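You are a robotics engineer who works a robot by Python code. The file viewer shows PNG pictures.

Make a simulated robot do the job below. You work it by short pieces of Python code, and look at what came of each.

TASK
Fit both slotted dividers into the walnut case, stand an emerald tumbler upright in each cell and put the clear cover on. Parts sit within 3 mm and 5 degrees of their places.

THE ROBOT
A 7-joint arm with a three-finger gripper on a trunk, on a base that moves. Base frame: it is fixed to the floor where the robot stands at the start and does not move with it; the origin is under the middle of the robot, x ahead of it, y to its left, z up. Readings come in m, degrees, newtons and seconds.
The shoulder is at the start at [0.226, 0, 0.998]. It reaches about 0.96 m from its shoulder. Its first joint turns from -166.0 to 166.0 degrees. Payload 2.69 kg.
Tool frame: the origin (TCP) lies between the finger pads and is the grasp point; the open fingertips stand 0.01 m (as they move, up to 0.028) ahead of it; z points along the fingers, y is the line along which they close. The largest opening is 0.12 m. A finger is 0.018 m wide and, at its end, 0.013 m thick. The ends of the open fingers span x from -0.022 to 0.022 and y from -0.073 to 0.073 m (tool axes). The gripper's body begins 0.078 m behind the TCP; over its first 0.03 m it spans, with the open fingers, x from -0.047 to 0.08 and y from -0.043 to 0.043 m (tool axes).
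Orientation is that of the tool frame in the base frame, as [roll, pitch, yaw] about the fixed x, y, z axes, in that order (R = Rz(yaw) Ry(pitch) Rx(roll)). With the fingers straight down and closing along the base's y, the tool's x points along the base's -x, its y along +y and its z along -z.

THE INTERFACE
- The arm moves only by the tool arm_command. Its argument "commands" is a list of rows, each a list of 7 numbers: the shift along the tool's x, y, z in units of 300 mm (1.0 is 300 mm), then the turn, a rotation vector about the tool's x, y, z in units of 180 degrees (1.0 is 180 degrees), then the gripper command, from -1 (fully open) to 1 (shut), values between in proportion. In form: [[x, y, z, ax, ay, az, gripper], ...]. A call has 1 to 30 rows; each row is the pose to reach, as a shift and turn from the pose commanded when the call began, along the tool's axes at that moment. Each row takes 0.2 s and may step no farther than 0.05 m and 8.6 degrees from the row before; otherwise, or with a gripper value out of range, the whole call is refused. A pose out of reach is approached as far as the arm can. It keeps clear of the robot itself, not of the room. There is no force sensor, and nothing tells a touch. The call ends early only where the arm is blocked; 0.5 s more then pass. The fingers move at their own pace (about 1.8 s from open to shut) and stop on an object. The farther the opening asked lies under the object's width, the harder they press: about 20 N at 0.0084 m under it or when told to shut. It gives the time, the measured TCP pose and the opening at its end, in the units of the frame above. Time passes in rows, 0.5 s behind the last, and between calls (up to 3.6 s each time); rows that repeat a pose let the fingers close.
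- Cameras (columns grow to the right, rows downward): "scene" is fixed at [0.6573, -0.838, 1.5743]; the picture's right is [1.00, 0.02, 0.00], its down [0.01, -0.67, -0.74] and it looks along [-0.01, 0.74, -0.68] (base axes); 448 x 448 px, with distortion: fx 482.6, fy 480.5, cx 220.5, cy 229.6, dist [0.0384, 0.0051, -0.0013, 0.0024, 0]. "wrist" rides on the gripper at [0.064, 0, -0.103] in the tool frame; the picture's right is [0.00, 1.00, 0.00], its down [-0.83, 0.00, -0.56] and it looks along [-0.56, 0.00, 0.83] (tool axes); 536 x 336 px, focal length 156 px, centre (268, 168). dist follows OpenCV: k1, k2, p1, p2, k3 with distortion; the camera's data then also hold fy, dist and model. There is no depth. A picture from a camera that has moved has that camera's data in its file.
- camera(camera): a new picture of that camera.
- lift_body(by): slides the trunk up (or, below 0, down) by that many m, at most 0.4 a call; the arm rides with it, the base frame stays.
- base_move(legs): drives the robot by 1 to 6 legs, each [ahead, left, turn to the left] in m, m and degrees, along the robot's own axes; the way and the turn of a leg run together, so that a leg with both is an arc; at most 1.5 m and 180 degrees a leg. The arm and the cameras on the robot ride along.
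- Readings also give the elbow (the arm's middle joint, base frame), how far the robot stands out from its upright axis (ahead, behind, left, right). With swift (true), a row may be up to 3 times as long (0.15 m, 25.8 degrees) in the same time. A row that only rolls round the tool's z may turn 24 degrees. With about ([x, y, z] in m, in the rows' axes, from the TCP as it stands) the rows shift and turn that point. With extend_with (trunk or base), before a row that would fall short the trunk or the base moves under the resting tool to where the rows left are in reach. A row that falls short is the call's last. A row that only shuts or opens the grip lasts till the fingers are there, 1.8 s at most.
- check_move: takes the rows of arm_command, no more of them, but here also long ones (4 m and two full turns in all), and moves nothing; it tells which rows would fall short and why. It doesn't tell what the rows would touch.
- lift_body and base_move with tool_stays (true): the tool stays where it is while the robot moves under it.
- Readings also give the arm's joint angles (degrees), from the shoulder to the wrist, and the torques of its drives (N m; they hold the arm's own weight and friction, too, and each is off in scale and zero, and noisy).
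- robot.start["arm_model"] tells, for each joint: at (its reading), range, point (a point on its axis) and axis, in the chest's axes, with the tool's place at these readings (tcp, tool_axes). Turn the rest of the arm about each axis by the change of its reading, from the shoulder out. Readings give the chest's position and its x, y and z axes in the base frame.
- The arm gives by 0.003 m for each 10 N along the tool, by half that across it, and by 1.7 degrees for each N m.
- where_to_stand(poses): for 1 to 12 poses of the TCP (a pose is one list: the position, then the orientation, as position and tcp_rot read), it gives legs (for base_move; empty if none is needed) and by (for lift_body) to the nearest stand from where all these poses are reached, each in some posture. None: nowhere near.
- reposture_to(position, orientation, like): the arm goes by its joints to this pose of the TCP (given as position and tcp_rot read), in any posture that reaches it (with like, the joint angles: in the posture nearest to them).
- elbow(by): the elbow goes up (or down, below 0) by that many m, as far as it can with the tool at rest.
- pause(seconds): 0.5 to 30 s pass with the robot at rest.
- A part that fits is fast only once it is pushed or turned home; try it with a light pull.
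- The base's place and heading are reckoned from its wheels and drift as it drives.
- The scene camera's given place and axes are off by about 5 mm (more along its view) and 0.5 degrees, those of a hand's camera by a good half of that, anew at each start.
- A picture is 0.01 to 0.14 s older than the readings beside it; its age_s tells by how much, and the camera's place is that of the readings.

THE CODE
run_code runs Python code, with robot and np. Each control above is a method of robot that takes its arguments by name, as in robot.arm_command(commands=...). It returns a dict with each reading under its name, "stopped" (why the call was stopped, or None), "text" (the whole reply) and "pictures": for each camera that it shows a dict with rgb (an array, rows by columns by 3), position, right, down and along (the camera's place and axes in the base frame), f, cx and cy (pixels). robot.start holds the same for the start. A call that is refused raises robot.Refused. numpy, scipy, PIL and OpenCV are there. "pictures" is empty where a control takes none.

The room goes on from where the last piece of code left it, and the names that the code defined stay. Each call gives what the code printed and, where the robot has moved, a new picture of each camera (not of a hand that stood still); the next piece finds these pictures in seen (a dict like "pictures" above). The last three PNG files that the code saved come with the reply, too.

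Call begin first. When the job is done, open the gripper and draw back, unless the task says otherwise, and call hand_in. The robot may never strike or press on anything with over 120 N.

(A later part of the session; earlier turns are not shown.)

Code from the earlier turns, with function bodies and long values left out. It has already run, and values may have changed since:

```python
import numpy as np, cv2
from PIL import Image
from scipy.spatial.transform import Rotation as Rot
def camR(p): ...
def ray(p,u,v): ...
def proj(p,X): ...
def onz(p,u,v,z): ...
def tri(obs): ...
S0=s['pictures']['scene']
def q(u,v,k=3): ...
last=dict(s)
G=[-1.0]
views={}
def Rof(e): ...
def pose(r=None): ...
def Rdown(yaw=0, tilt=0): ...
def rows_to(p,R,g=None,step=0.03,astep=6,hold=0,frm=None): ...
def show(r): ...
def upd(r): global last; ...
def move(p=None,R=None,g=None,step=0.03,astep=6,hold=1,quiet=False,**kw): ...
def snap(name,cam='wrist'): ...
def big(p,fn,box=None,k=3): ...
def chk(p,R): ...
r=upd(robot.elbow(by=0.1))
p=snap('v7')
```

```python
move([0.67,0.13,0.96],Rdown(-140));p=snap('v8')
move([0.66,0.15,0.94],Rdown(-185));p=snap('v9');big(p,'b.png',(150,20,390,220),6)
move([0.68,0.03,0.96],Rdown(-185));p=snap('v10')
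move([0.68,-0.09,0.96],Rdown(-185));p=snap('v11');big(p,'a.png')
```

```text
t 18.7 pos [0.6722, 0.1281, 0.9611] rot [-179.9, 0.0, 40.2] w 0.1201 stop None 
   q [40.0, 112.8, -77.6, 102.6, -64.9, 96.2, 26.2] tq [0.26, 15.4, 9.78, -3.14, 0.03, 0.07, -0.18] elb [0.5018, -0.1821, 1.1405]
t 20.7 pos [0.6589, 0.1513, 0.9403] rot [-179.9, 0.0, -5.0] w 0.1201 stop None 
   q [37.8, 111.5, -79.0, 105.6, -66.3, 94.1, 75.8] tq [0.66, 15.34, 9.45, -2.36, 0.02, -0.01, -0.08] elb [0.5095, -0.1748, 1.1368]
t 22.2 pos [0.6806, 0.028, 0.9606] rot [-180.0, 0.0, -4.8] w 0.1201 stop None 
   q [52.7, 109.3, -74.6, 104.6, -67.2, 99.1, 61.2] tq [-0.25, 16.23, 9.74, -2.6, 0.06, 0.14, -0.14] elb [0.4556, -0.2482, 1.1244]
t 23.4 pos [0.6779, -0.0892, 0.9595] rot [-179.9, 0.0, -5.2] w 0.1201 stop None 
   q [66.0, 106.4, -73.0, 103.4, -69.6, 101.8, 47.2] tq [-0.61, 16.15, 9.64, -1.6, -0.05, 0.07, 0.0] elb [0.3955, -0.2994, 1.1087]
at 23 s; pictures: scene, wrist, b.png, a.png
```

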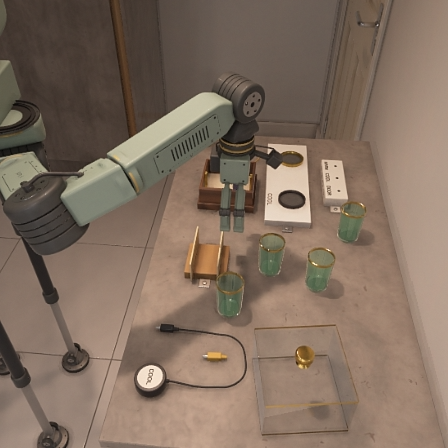

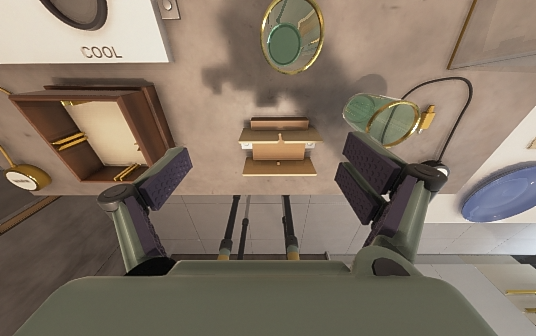

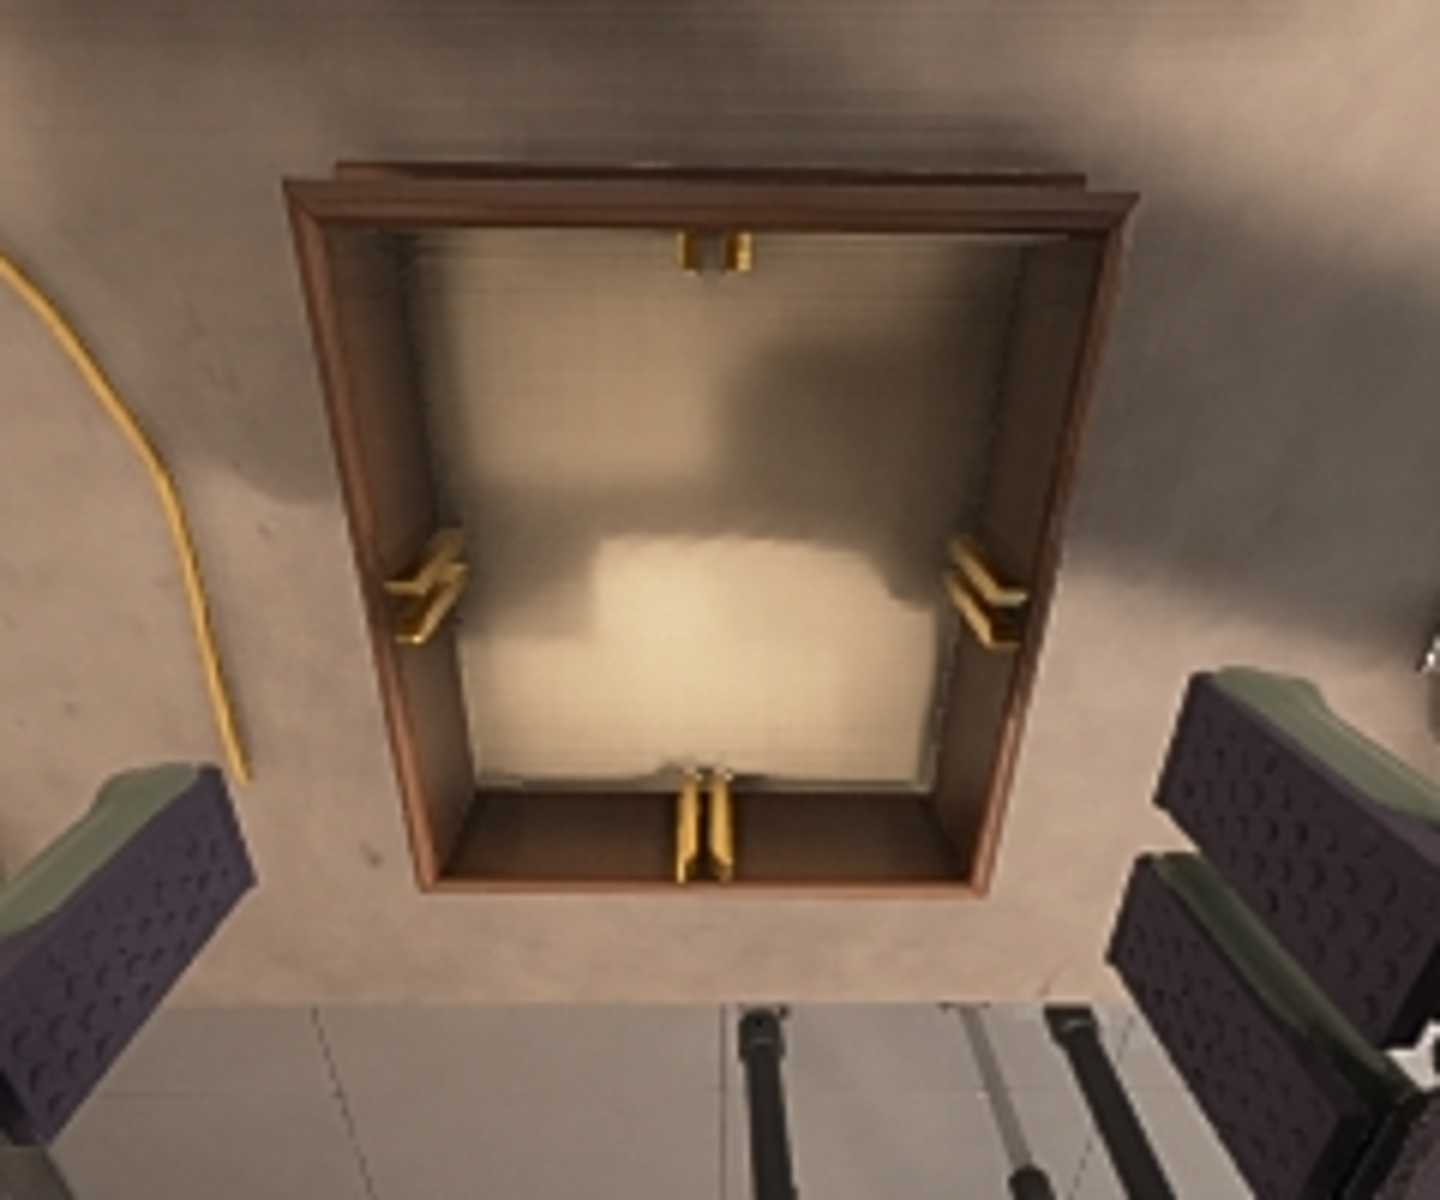

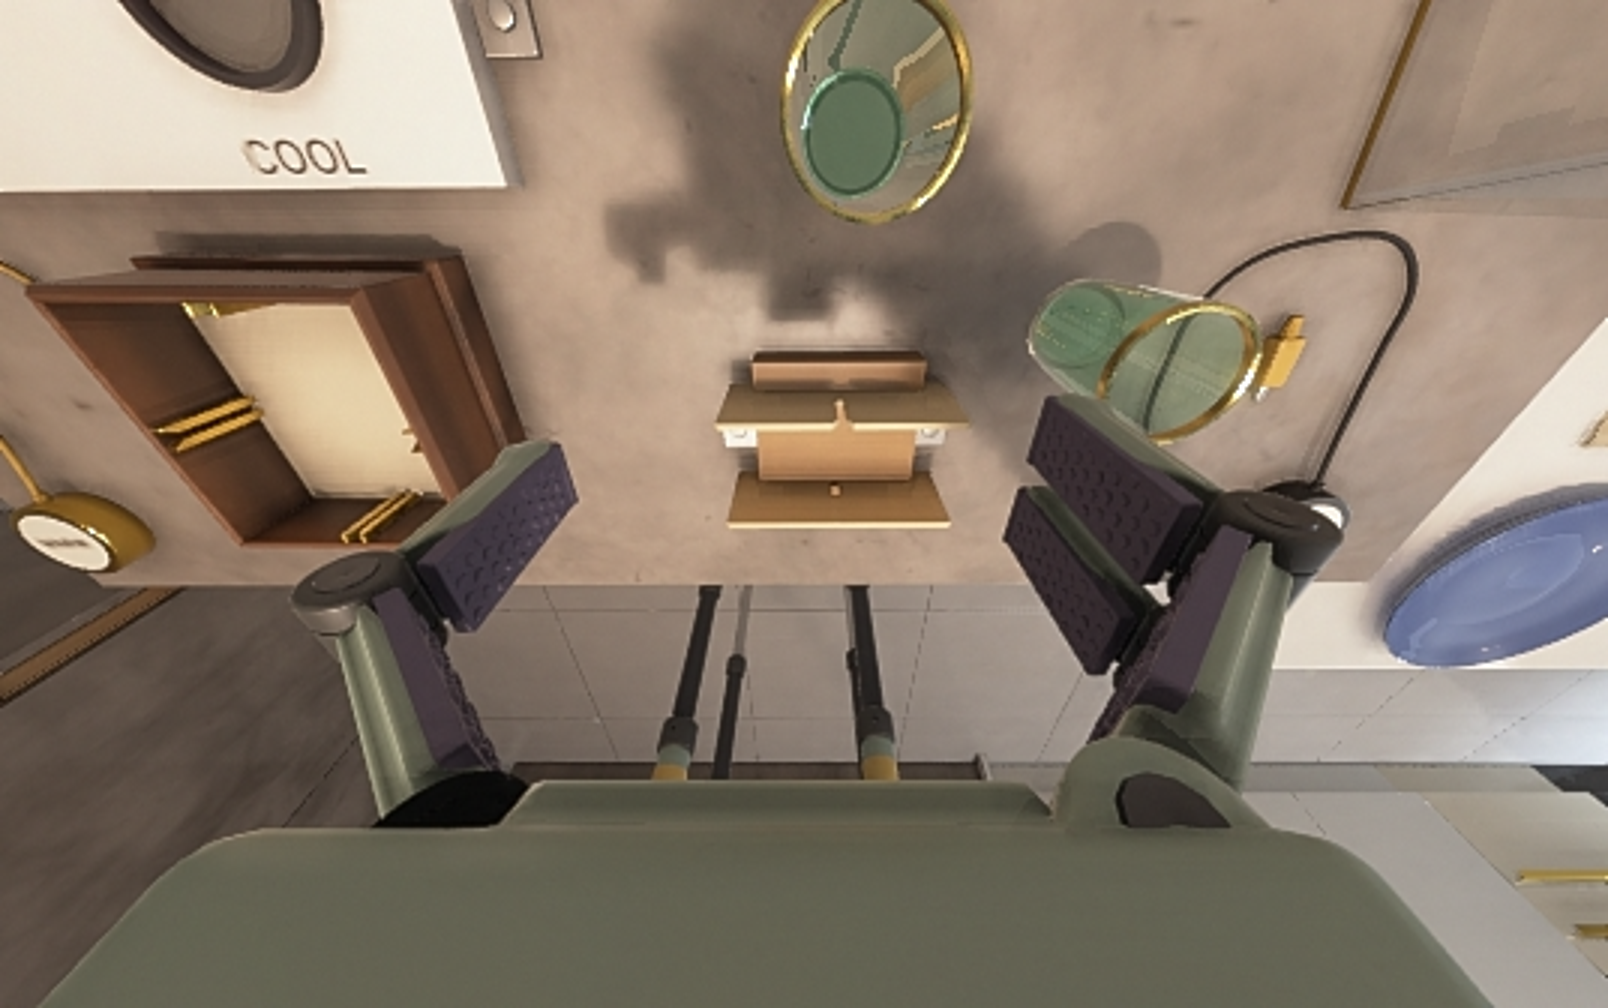

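```python
from scipy.optimize import least_squares
def Z(u,v,box=(0,0),k=3): return ((u+.5)/k-.5+box[0],(v+.5)/k-.5+box[1])
obs=[]
def add(view,box,k,d):
    for n,(u,v) in d.items(): obs.append((view,n,*Z(u-.5,v-.5,box,k)))
add('c2',(150,20),6,dict(Tmm=(277,265),Tmp=(1098,277),Tpm=(415,921),Tpp=(963,928),Fpm=(467,823),Fpp=(912,829),Pmm=(330,231),Pmp=(1054,242),Wmm=(323,923),Wpm=(392,1170)))
add('v7',(150,20),6,dict(Tmp=(331,252),Tpp=(1163,267),Tmm=(450,922),Tpm=(1005,930),Fmm=(503,821),Fpm=(950,826),Pmp=(374,222),Ppp=(1108,233),Wmm=(1050,960)))
add('v9',(150,20),6,dict(Tpp=(282,178),Tpm=(1141,192),Tmp=(418,891),Tmm=(988,897),Fmp=(474,789),Fmm=(930,794),Ppp=(335,161),Ppm=(1086,174)))
add('c1',(0,0),3,dict(Tmm=(676,237),Tmp=(941,267),Wmm=(641,476),Wpm=(653,584),Rmm=(241,183),Rmp=(440,201)))
add('v11',(0,0),3,dict(Tpp=(24,285),Wmm=(506,187),Tmp=(243,545),Fmp=(314,496)))
add('v3',(130,0),5,dict(Rmm=(332,229),Rmp=(714,229),Wpm=(936,1035),Wmm=(990,819),Spm=(790,388),Spp=(785,480)))
add('v2',(130,40),5,dict(Rmm=(449,446),Rmp=(740,445),Wpm=(924,974),Wmm=(961,818)))
add('v5',(0,0),3,dict(Spm=(725,226),Spp=(777,226)))
names=sorted(set(o[1] for o in obs))
for n in names:
    ob=[(views[o[0]],o[2],o[3]) for o in obs if o[1]==n]
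    if len(ob)>1: print(n,*tri(ob))
# rectified table views
def rect(p,z,x0=0.5,x1=0.95,y0=-0.35,y1=0.4,res=0.001):
    xs=np.arange(x0,x1,res);ys=np.arange(y1,y0,-res);X,Y=np.meshgrid(xs,ys)
    P=np.stack([X.ravel(),Y.ravel(),np.full(X.size,z)],1);uv=proj(p,P).astype(np.float32)
    c=(P-p['position'])@p['along'];uv[c<0.02]=-10
    return cv2.remap(p['rgb'],uv[:,0].reshape(X.shape),uv[:,1].reshape(X.shape),cv2.INTER_CUBIC)
Image.fromarray(np.hstack([rect(views[v],0.797) for v in ['c1','v3','v6','v10']])).save('a.png')
```

```text
Fmm [0.6002 0.0975 0.8243] [2.1, 2.1]
Fmp [0.6141 0.2187 0.8239] [0.6, 0.6]
Fpm [0.7213 0.0783 0.8162] [1.2, 1.2]
Pmp [0.5995 0.2267 0.8149] [1.5, 1.5]
Ppp [0.7435 0.215  0.8208] [1.7, 1.7]
Rmm [ 0.5713 -0.1482  0.822 ] [0.7, 0.3, 0.8]
Rmp [ 0.5797 -0.0574  0.8095] [1.9, 2.1, 2.7]
Spm [ 0.6126 -0.0365  0.7998] [2.9, 2.9]
Spp [ 0.6371 -0.0384  0.7964] [2.4, 2.4]
Tmm [0.592  0.0884 0.8606] [2.6, 1.5, 3.3, 1.6]
Tmp [0.6067 0.2213 0.8641] [3.2, 2.0, 3.6, 4.6, 4.5]
Tpm [0.7258 0.0748 0.8581] [2.0, 1.0, 2.9]
Tpp [0.7375 0.209  0.8646] [4.3, 1.2, 2.6, 2.5]
Wmm [0.7525 0.0292 0.8189] [2.2, 1.5, 2.0, 6.0, 1.1, 2.4]
Wpm [0.8591 0.0187 0.8207] [0.3, 0.4, 0.2, 0.4]
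at 23 s; pictures: a.png
```

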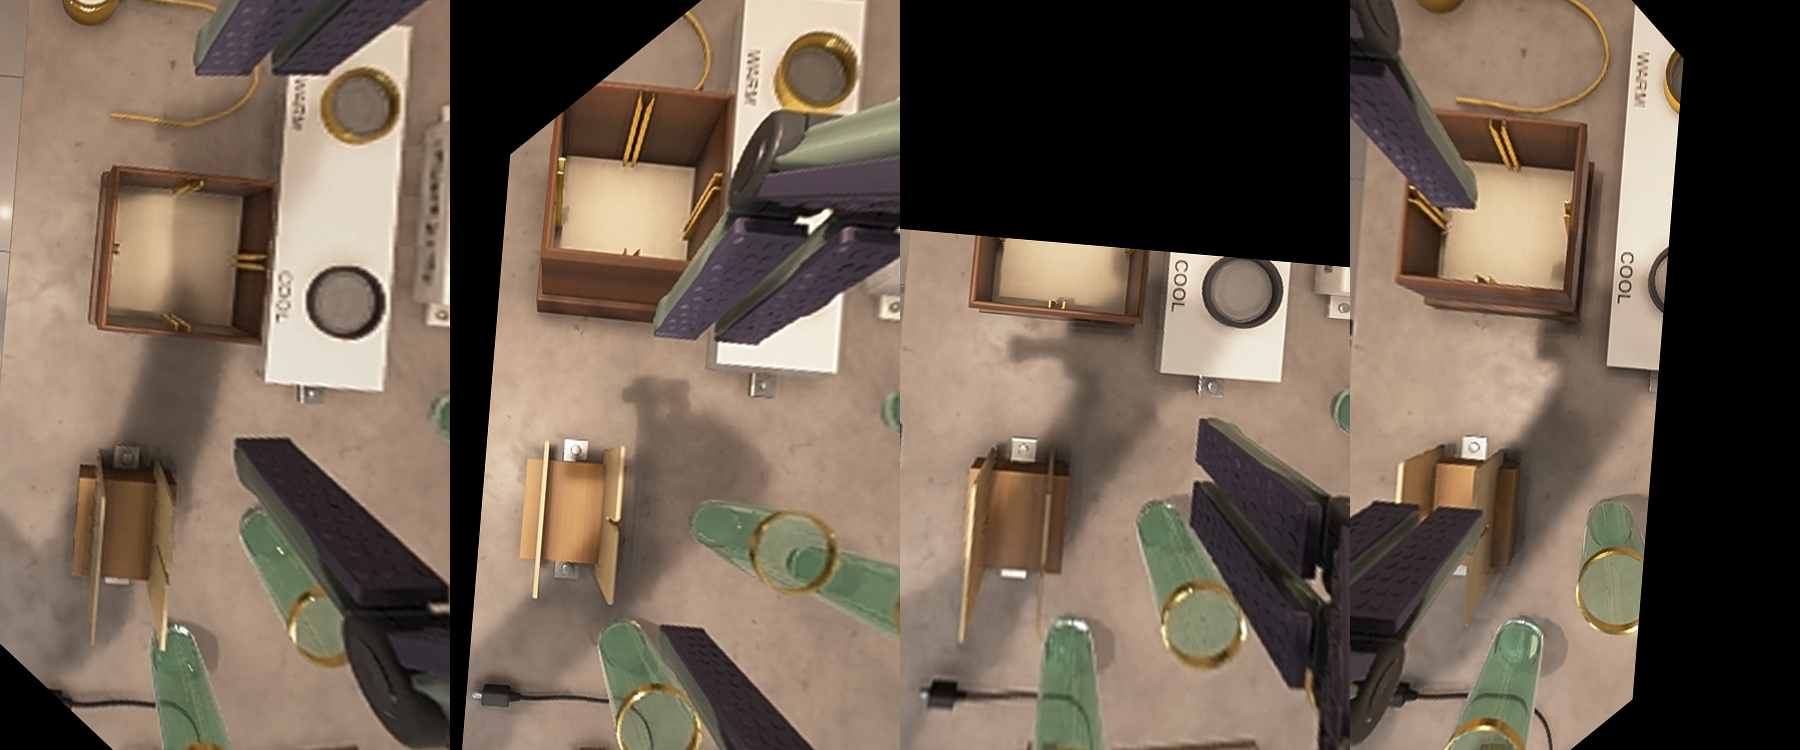

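```python
move([0.66,0.13,0.98],Rdown(-140),quiet=True)
move([0.66,0.15,0.96],Rdown(-95),quiet=True)
for nm,pp,R in [('t1',[0.66,0.16,0.95],Rdown(-95,-25)),('t2',[0.66,0.10,0.95],Rdown(-95,25))]:
    chk(pp,R)
    print(nm,R[:,2])
move([0.66,0.16,0.95],Rdown(-95,-22));p=snap('t1');big(p,'a.png',(150,0,390,240),5)
move([0.66,0.10,0.95],Rdown(-95,25));p=snap('t2');big(p,'b.png',(150,40,390,280),5)
move([0.66,0.15,0.96],Rdown(-95))
```

```text
every row is in reach
t1 [-0.0368 -0.421  -0.9063]
every row is in reach
t2 [ 0.0368  0.421  -0.9063]
t 29.0 pos [0.66, 0.1612, 0.9494] rot [179.8, 22.2, 84.7] w 0.1201 stop None 
   q [21.8, 112.0, -84.2, 95.9, -71.4, 114.9, -9.9] tq [0.82, 17.54, 9.88, -1.78, -0.19, 0.49, -0.14] elb [0.5505, -0.0895, 1.1352]
t 31.0 pos [0.6608, 0.0998, 0.9526] rot [179.9, -25.2, 85.3] w 0.1201 stop None 
   q [54.7, 92.4, -65.8, 112.7, -67.7, 88.1, -22.7] tq [-0.04, 15.67, 9.51, -1.23, 0.32, -0.57, -0.09] elb [0.4627, -0.2752, 1.029]
t 32.6 pos [0.659, 0.1489, 0.9577] rot [-179.8, 0.3, 84.9] w 0.1201 stop None 
   q [36.6, 108.6, -74.9, 104.0, -67.9, 99.7, -13.2] tq [0.35, 14.88, 9.98, -2.09, -0.04, -0.05, -0.13] elb [0.5165, -0.1712, 1.1202]
at 33 s; pictures: scene, wrist, a.png, b.png
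```

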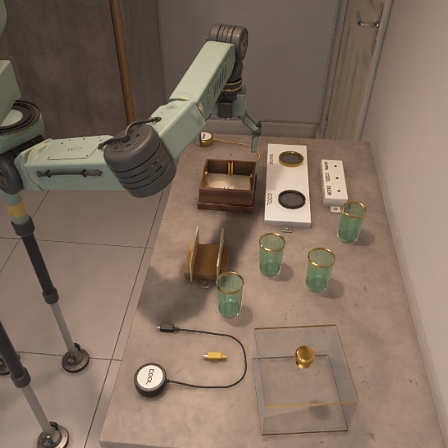

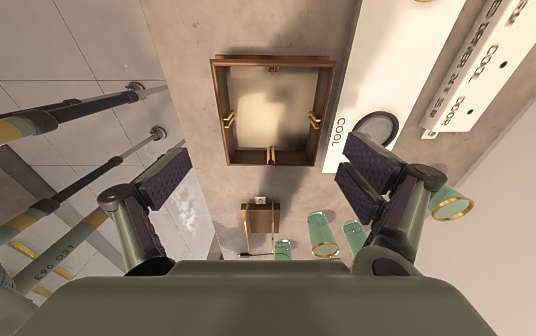

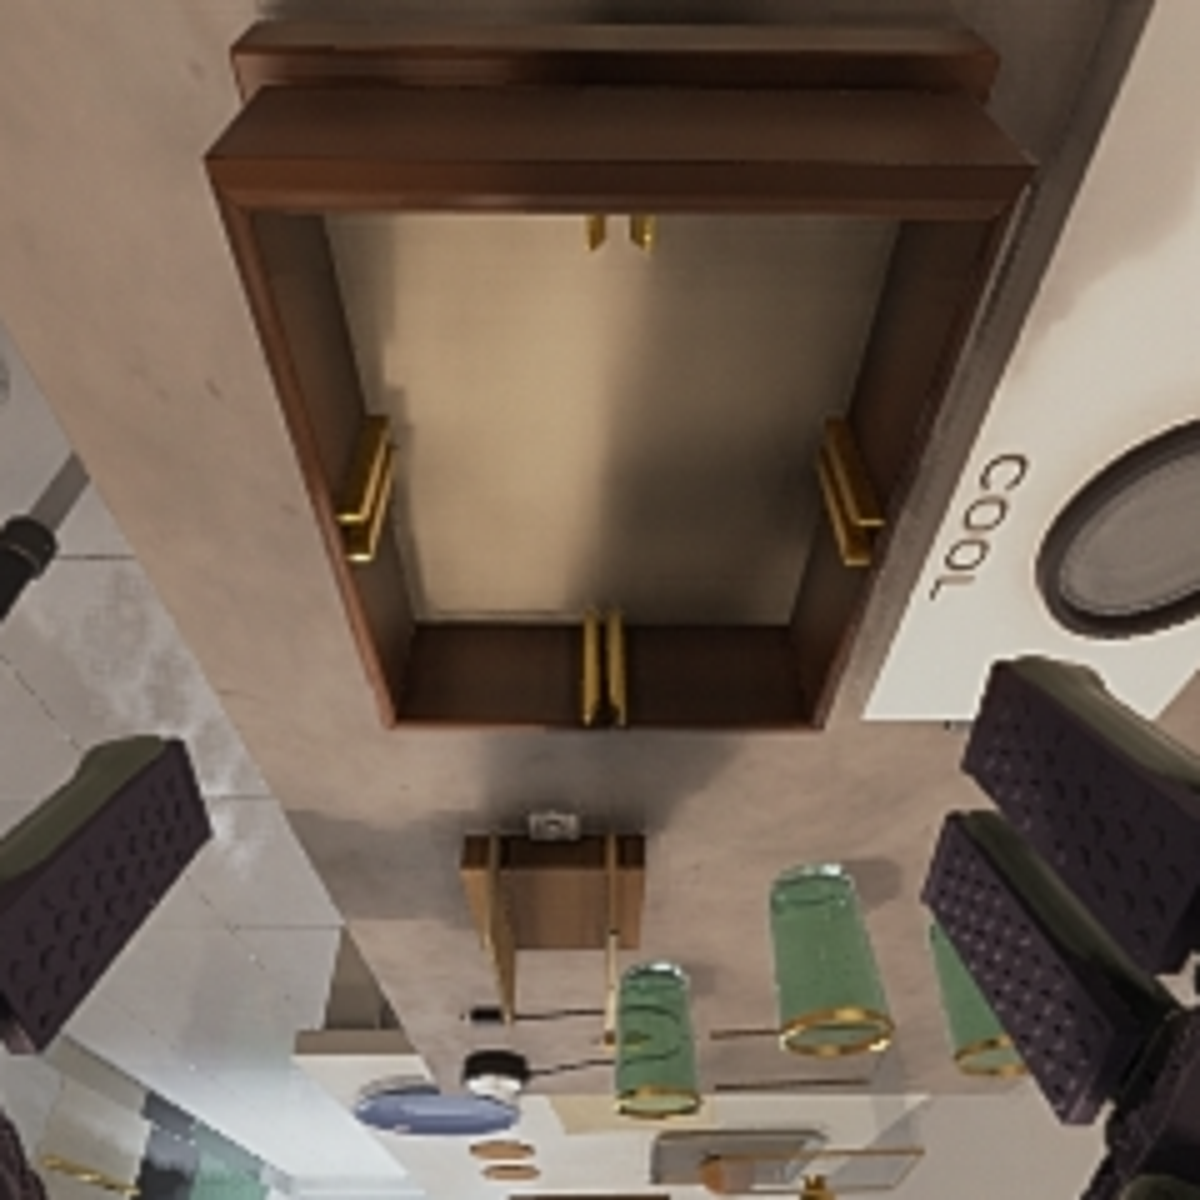

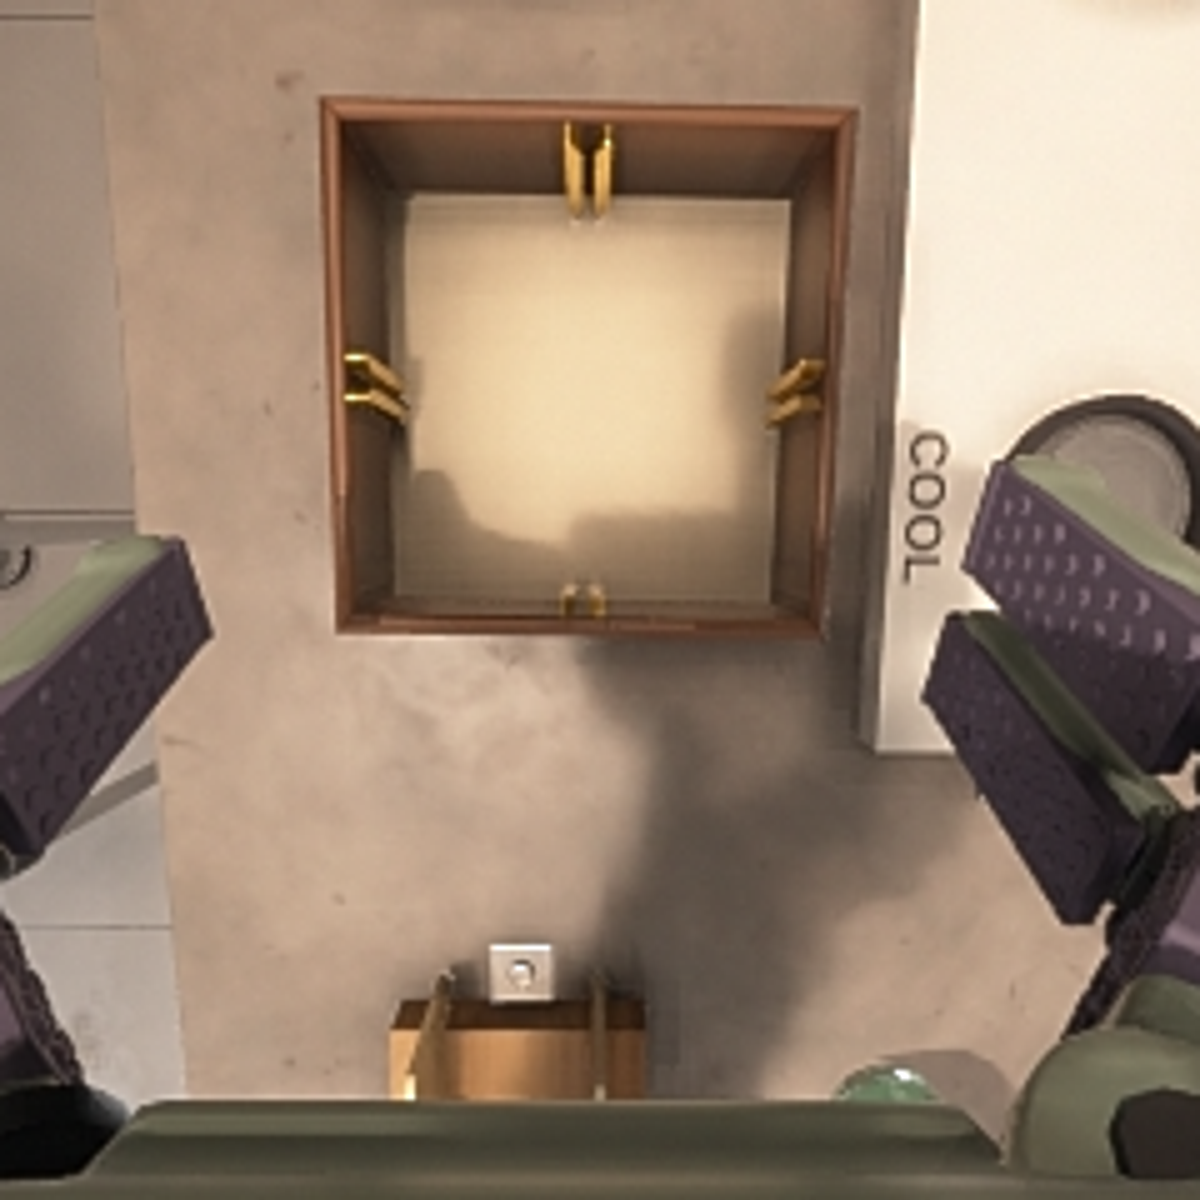

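```python
add('t1',(150,0),5,dict(Tmp=(205,158),Tpp=(1037,167),Pmp=(230,48),Ppp=(1000,56),Fmm=(414,623),Fpm=(790,627),Wmm=(862,718),Rmp=(461,866),Rpp=(645,866)))
add('t2',(150,40),5,dict(Tmp=(319,96),Tpp=(859,107),Tmm=(335,633),Tpm=(824,640),Fmp=(387,191),Fpp=(791,199),Wmm=(875,751),Spm=(489,943),Spp=(552,944),Rmp=(390,1029),Rpp=(648,1031)))
add('v5',(0,0),3,dict(Rmp=(656,283),Rpp=(848,281)))
bad={('c2','Tpm'),('c2','Tpp'),('v7','Tmm'),('v7','Tpm'),('v9','Tmp'),('v9','Tmm'),('v11','Tmp'),('v3','Spm'),('v3','Spp')}
ob=[o for o in obs if (o[0],o[1]) not in bad]
names=[n for n in sorted(set(o[1] for o in ob)) if sum(o[1]==n for o in ob)>1]
ob=[o for o in ob if o[1] in names]
vn=sorted(set(o[0] for o in ob))
def corr(p,m,dv=None):
    Rc=camR(p).T
    p2=dict(p);pos=p['position']+Rc@m[:3];R2=Rc@Rot.from_rotvec(m[3:6]).as_matrix()
    if dv is not None:
        pos=pos+dv[:3];R2=Rot.from_rotvec(dv[3:6]).as_matrix()@R2
    p2.update(position=pos,right=R2[:,0],down=R2[:,1],along=R2[:,2])
    if len(m)>6:p2['f']=p['f']*(1+m[6])
    return p2
X0=np.array([tri([(views[o[0]],o[2],o[3]) for o in ob if o[1]==n])[0] for n in names])
def res(x,sf=1e-4):
    m=x[:7];dv=x[7:7+6*len(vn)].reshape(-1,6);X=x[7+6*len(vn):].reshape(-1,3)
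    cs={v:corr(views[v],m,dv[i]) for i,v in enumerate(vn)}
    r=[(proj(cs[o[0]],X[names.index(o[1])])[0]-o[2:])/0.3 for o in ob]
    return np.concatenate(r+[m[:3]/0.003,m[3:6]/0.006,[m[6]/sf],(dv[:,:3]/0.0004).ravel(),(dv[:,3:]/0.002).ravel()])
for sf in (0.02,1e-4):
    x0=np.concatenate([np.zeros(7+6*len(vn)),X0.ravel()])
    sol=least_squares(res,x0,loss='soft_l1',x_scale=0.001,args=(sf,))
    x=sol.x;cov=np.linalg.inv(sol.jac.T@sol.jac);print('m',x[:7]*1000,'sd',np.sqrt(np.diag(cov))[:7]*1000,sol.cost)
M=x[:6].copy()
X=x[7+6*len(vn):].reshape(-1,3)
for n,a in zip(names,X):print(n,a)
rr=res(x)[:2*len(ob)].reshape(-1,2)*0.3
print('rms',rr.std());print([(o[0],o[1],r.round(1)) for o,r in zip(ob,rr) if np.abs(r).max()>0.6])
print(dict(zip(vn,(x[7:7+6*len(vn)].reshape(-1,6)*1000).round(1))))
```

```text
m [ 2.7906 -0.7669  1.8477 -2.3388  0.1211  2.1324 10.5126] sd [0.5665 0.8939 1.4959 2.8941 2.1752 2.2257 5.3463] 44.2220144112562
m [ 2.6764 -0.5411  3.6515 -2.1771  0.5589  2.0269  0.0036] sd [0.5732 0.9051 1.2645 2.8821 2.1969 2.2184 0.1001] 46.12684579418154
Fmm [0.6011 0.0961 0.8238]
Fmp [0.6127 0.215  0.8213]
Fpm [0.7197 0.0831 0.8227]
Fpp [0.7303 0.2019 0.825 ]
Pmp [0.603  0.2253 0.8211]
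Ppp [0.7424 0.2119 0.8206]
Rmm [ 0.5736 -0.1447  0.8194]
Rmp [ 0.5809 -0.0553  0.8181]
Rpp [ 0.6703 -0.0623  0.8196]
Spm [ 0.6146 -0.0362  0.8   ]
Spp [ 0.6388 -0.0383  0.8005]
Tmm [0.5948 0.0906 0.8632]
Tmp [0.6075 0.2203 0.8625]
Tpm [0.7244 0.0777 0.8627]
Tpp [0.7372 0.2076 0.8624]
Wmm [0.7533 0.0309 0.817 ]
Wpm [0.8609 0.0215 0.8189]
rms 0.6474118393437333
[('c1', 'Rmp', array([-6.8, -0.3]))]
{'c1': array([ 0.2, -0. ,  0.3, -0.3, -1.3, -1.3]), 'c2': array([-0.1, -0. ,  0.1, -0.7, -1.1,  0.2]), 't1': array([-0.3, -0. ,  0.2, -0.5,  0.2,  0.3]), 't2': array([ 0.2,  0.1, -0.8,  1.7, -2.1,  0.1]), 'v11': array([ 0.1, -0.2,  0.1,  0.1,  0.4, -0.8]), 'v2': array([ 0.1,  0.1,  0.1,  0.2, -0.4,  2.1]), 'v3': array([-0.1,  0.1,  0.1,  0.7,  0.3, -0.5]), 'v5': array([-0. ,  0. , -0.1,  0.1,  0.1, -0.2]), 'v7': array([-0.3,  0.1, -0.4,  1.1,  3.4, -0. ]), 'v9': array([ 0.1, -0.1, -0.1, -1.1, -0.4, -0.1])}
at 33 s; pictures: none, as the robot has not moved
```

```python
DV=dict(zip(vn,x[7:7+6*len(vn)].reshape(-1,6)))
def C(v): 
    return corr(views[v],M,DV.get(v)) if isinstance(v,str) else corr(v,M)
def T(lst): return tri([(C(v),*Z(u-.5,w-.5,b,k)) for v,b,k,u,w in lst])
b2=(130,40);b3=(130,0);o=(0,0)
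Bm=T([('v2',b2,5,369,557),('v3',b3,5,206,315),('v11',o,3,950,524),('v5',o,3,702,515)])
Bp=T([('v2',b2,5,795,555),('v3',b3,5,785,315),('v11',o,3,727,525),('v5',o,3,665,262)])
Am=T([('v2',b2,5,411,719),('v3',b3,5,286,596),('v11',o,3,969,424),('v5',o,3,812,514)])
Ap=T([('v2',b2,5,783,712),('v3',b3,5,770,596),('v11',o,3,717,428),('v5',o,3,813,248)])
for a,b in ((Am,Ap),(Bm,Bp)):
    print(a,b);d=b[0]-a[0];print((a[0]+b[0])/2,np.linalg.norm(d),np.degrees(np.arctan2(-d[0],d[1])))
big(views['v11'],'a.png',(230,105,335,190),12)
big(views['v2'],'b.png',(195,115,300,195),12)
big(S0,'c.png',(175,215,245,295),14)
```

```text
(array([ 0.6452, -0.1643,  0.8609]), [0.5, 0.3, 0.2, 0.6]) (array([ 0.6543, -0.0469,  0.8597]), [1.0, 1.4, 1.8, 3.0])
[ 0.6498 -0.1056  0.8603] 0.11782581747063402 -4.4365687600894095
(array([ 0.5887, -0.16  ,  0.8606]), [0.2, 0.7, 0.4, 0.5]) (array([ 0.5986, -0.0433,  0.8609]), [0.5, 0.4, 0.5, 0.5])
[ 0.5936 -0.1016  0.8608] 0.1171275742334147 -4.840431989511264
at 33 s; pictures: a.png, b.png, c.png
```

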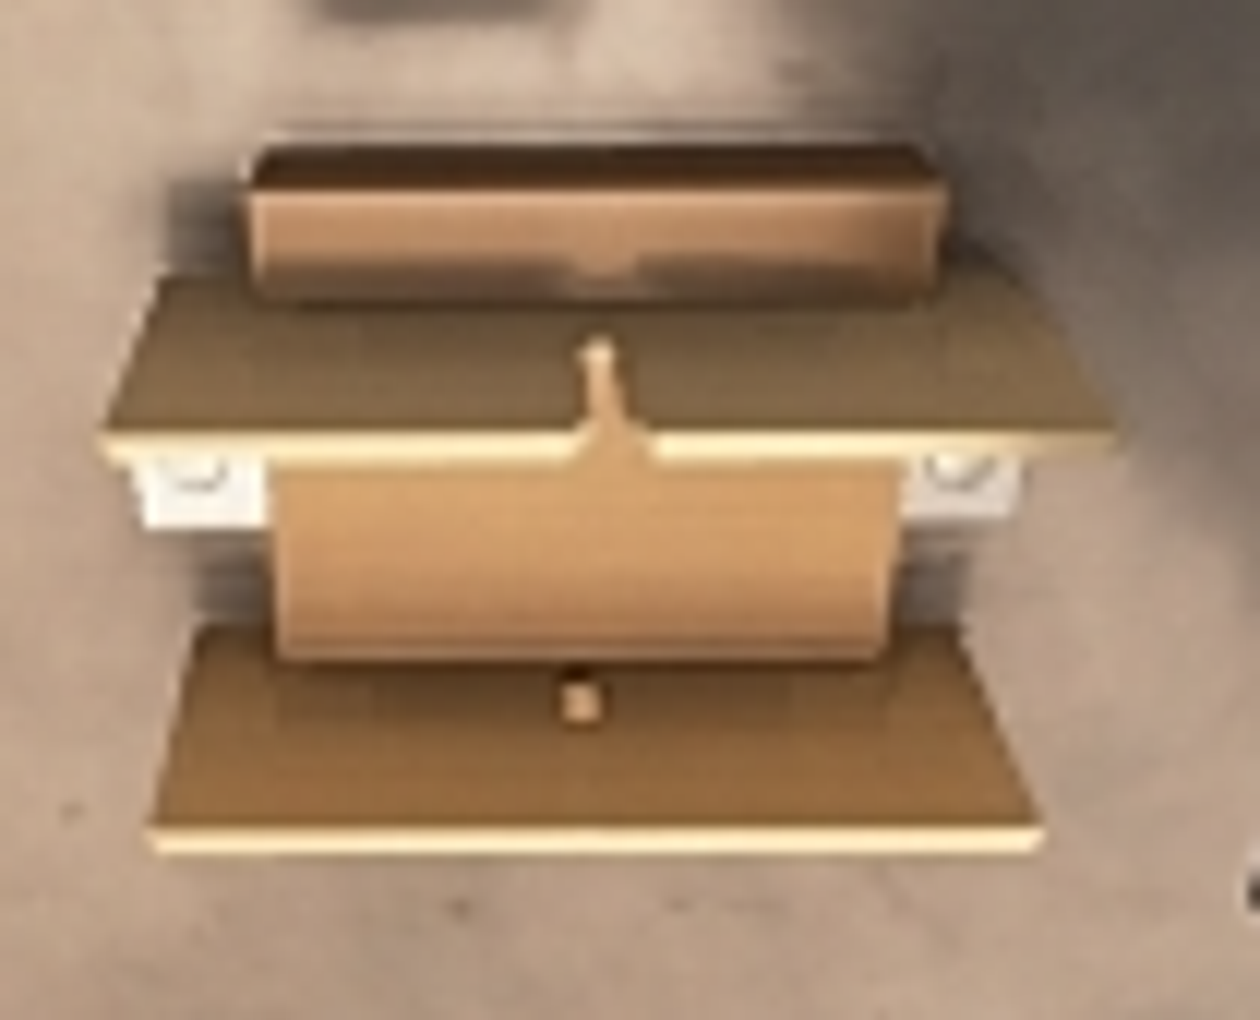

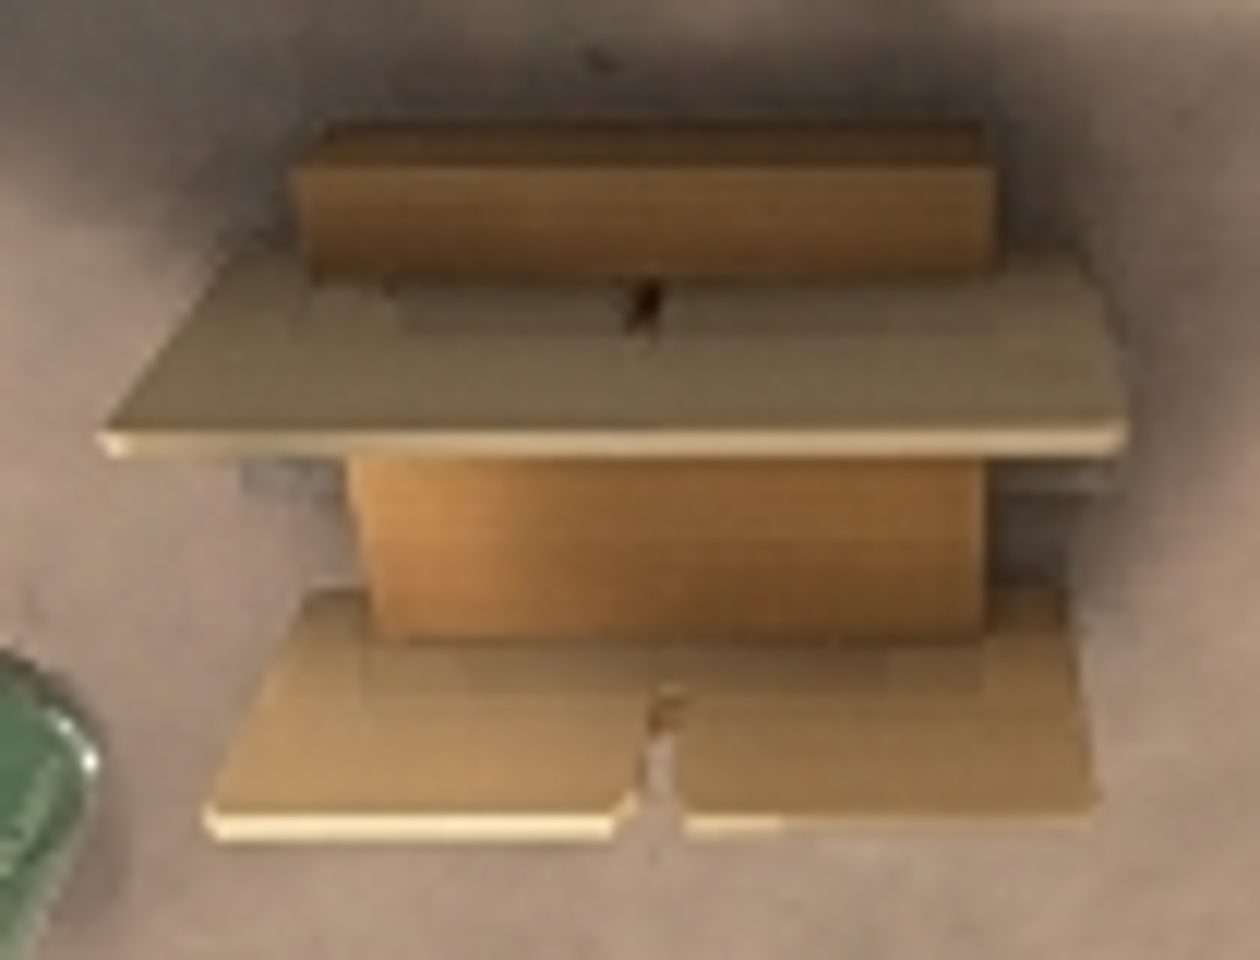

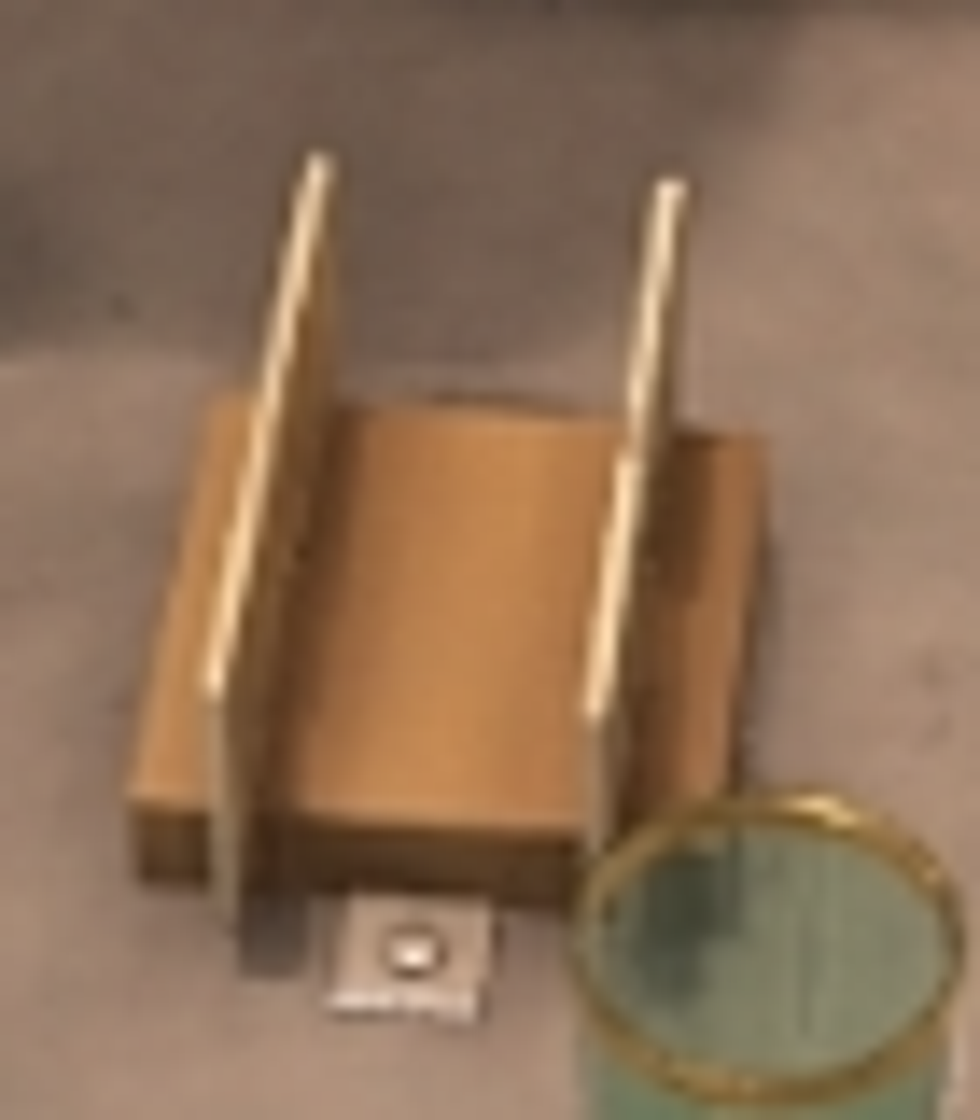

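```python
b11=(230,105);b22=(195,115)
print(T([('v11',b11,12,198,627),('v2',b22,12,1078,250)]),T([('v11',b11,12,960,627),('v2',b22,12,232,255)]),T([('v11',b11,12,160,280),('v2',b22,12,1062,590)]))
print('A slot',T([('v11',b11,12,615,448),('v2',b22,12,652,827)]))
def gw(w): return float(np.clip(1-2*w/0.12,-1,1))
def grip(w=None,g=None,hold=0):
    G[0]=gw(w) if g is None else g
    r=upd(robot.arm_command(commands=[[0,0,0,0,0,0,G[0]]]*(1+hold)));print('grip',r['grip_width'],r['position'],r['stopped']);return r
def fine(p,R,n=3,tol=0.0004,atol=0.2,**kw):
    for i in range(n):
        move(p,R,quiet=True,**kw)
        p0,R0=pose();e=np.array(p)-p0;a=np.degrees(Rot.from_matrix(R0.T@R).magnitude())
        if last['stopped'] or (np.linalg.norm(e)<tol*1.5 and a<atol): break
    print('at',last['position'],last['tcp_rot'],'err mm',(e*1000).round(1),'deg',round(a,2),'it',i+1,'w',last['grip_width'],last['stopped'])
fine([0.6498,-0.1056,0.94],Rdown(-94.7))
grip(g=1);p=snap('g0');big(p,'a.png',(170,60,370,290),5)
grip(0.03);p=snap('g30');big(p,'b.png',(170,60,370,290),5)
```

```text
(array([ 0.5985, -0.0436,  0.805 ]), [0.7, 0.7]) (array([ 0.5885, -0.1617,  0.8057]), [0.1, 0.1]) (array([ 0.6543, -0.0477,  0.8051]), [0.8, 0.8])
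A slot (array([ 0.6496, -0.1064,  0.8624]), [0.2, 0.2])
at [0.6509, -0.1053, 0.9391] [179.9, -0.3, 85.5] err mm [-1.1 -0.3  0.9] deg 0.37 it 3 w 0.1201 None
grip 0.0 [0.6508, -0.1052, 0.9392] None
grip 0.0298 [0.6508, -0.1052, 0.9392] None
at 38 s; pictures: scene, wrist, a.png, b.png
```

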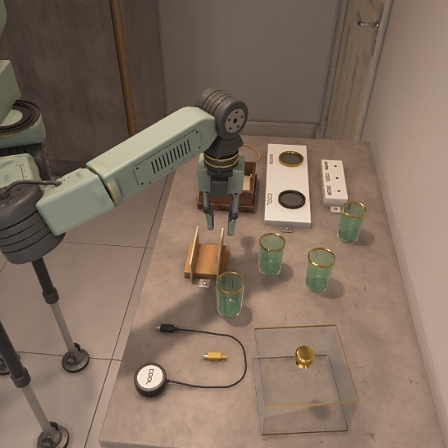

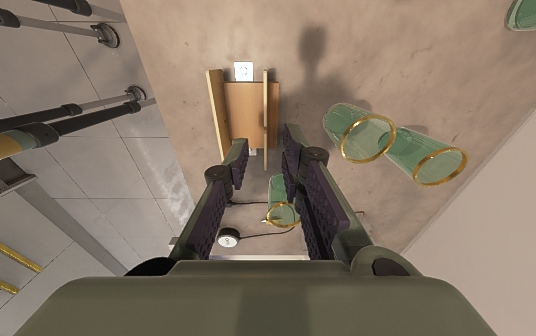

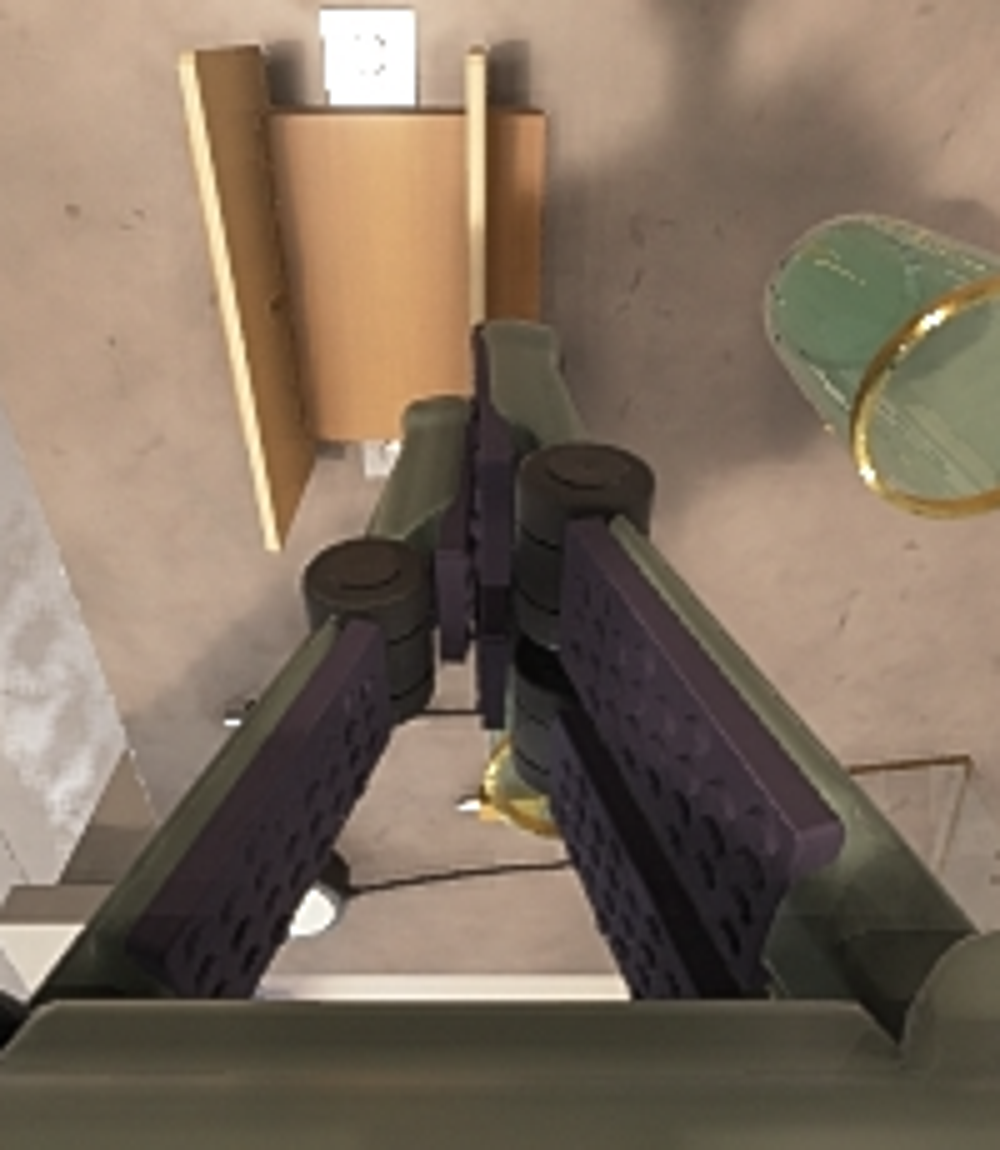

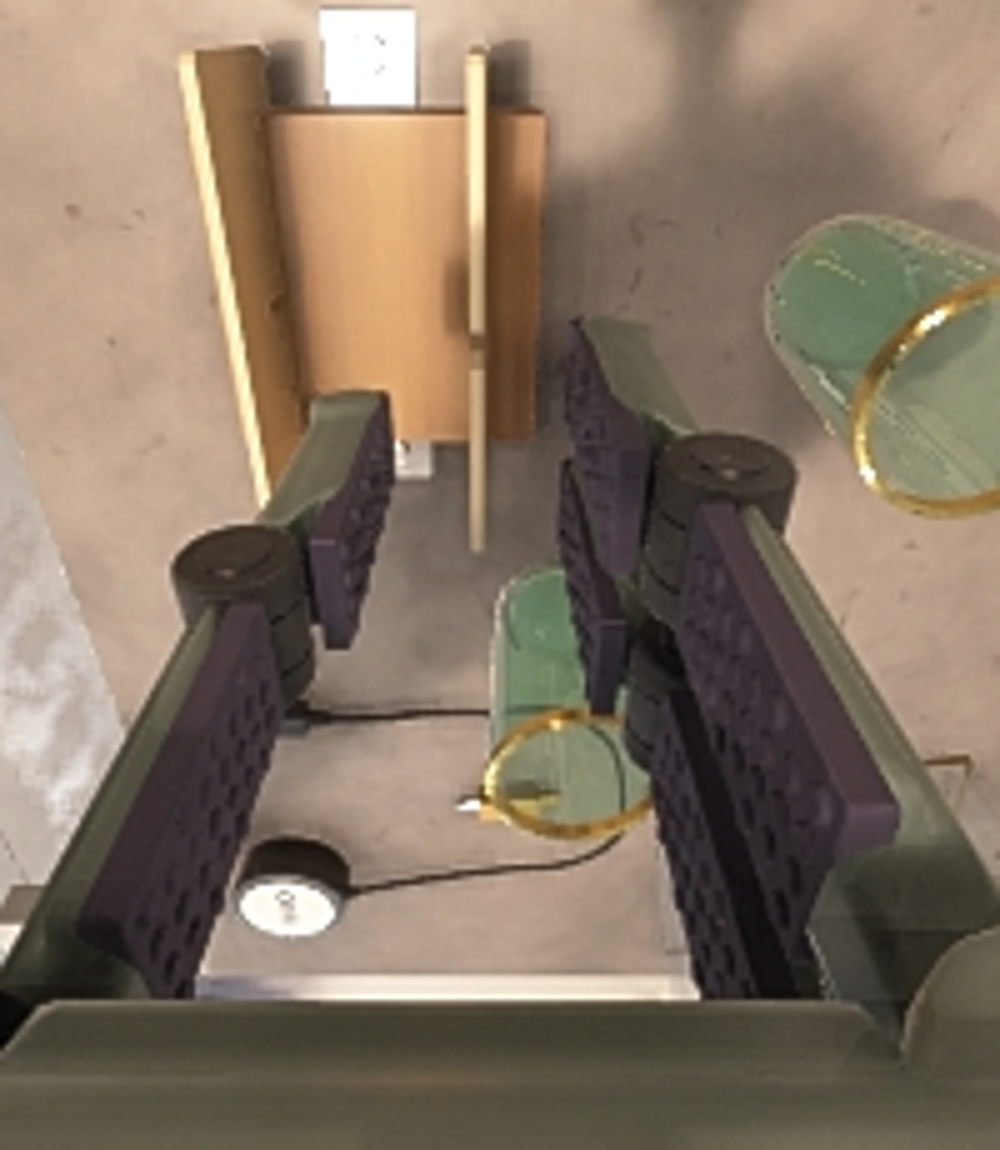

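```python
RA=Rdown(-94.7)
def err(p,R):
    p0,R0=pose();return ((np.array(p)-p0)*1000).round(1),Rot.from_matrix(R@R0.T).as_rotvec(degrees=True).round(2)
pA=np.array([0.6497,-0.1060,0.90])
for i in range(4):
    move(pA,RA,quiet=True,step=0.015);print(err(pA,RA),last['joint angles'],last['chest position'])
    upd(robot.pause(seconds=0.6));print('  paused',err(pA,RA))
p=snap('A1');big(p,'a.png',(170,40,370,270),5)
```

```text
(array([ 1.3, -0.1,  0.7]), array([ 0.37, -0.33,  0.1 ])) [72.5, 103.5, -77.9, 112.9, -72.9, 96.0, -42.5] [0.1262, -0.0006, 0.9981]
  paused (array([1.1, 0. , 0.4]), array([ 0.18, -0.22,  0.  ]))
(array([ 0.1, -0.6,  0.6]), array([ 0.18, -0.22,  0.  ])) [72.3, 103.5, -77.9, 112.7, -72.9, 96.0, -42.6] [0.1262, -0.0006, 0.9981]
  paused (array([ 0.2, -0.6,  0.6]), array([ 0.18, -0.22,  0.  ]))
(array([-1.3, -0.2,  0. ]), array([-0.07,  0.31,  0.1 ])) [72.7, 103.3, -77.6, 112.7, -73.0, 95.6, -43.0] [0.1261, -0.0007, 0.9981]
  paused (array([-1.2, -0.2,  0.2]), array([-0.07,  0.31,  0.1 ]))
(array([ 1.3,  1. , -1.3]), array([-0.12, -0.29,  0.2 ])) [72.8, 103.3, -77.6, 112.7, -72.6, 95.9, -42.9] [0.1262, -0.0006, 0.9981]
  paused (array([ 1.2,  1. , -1.2]), array([-0.12, -0.29,  0.2 ]))
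at 43 s; pictures: scene, wrist, a.png
```

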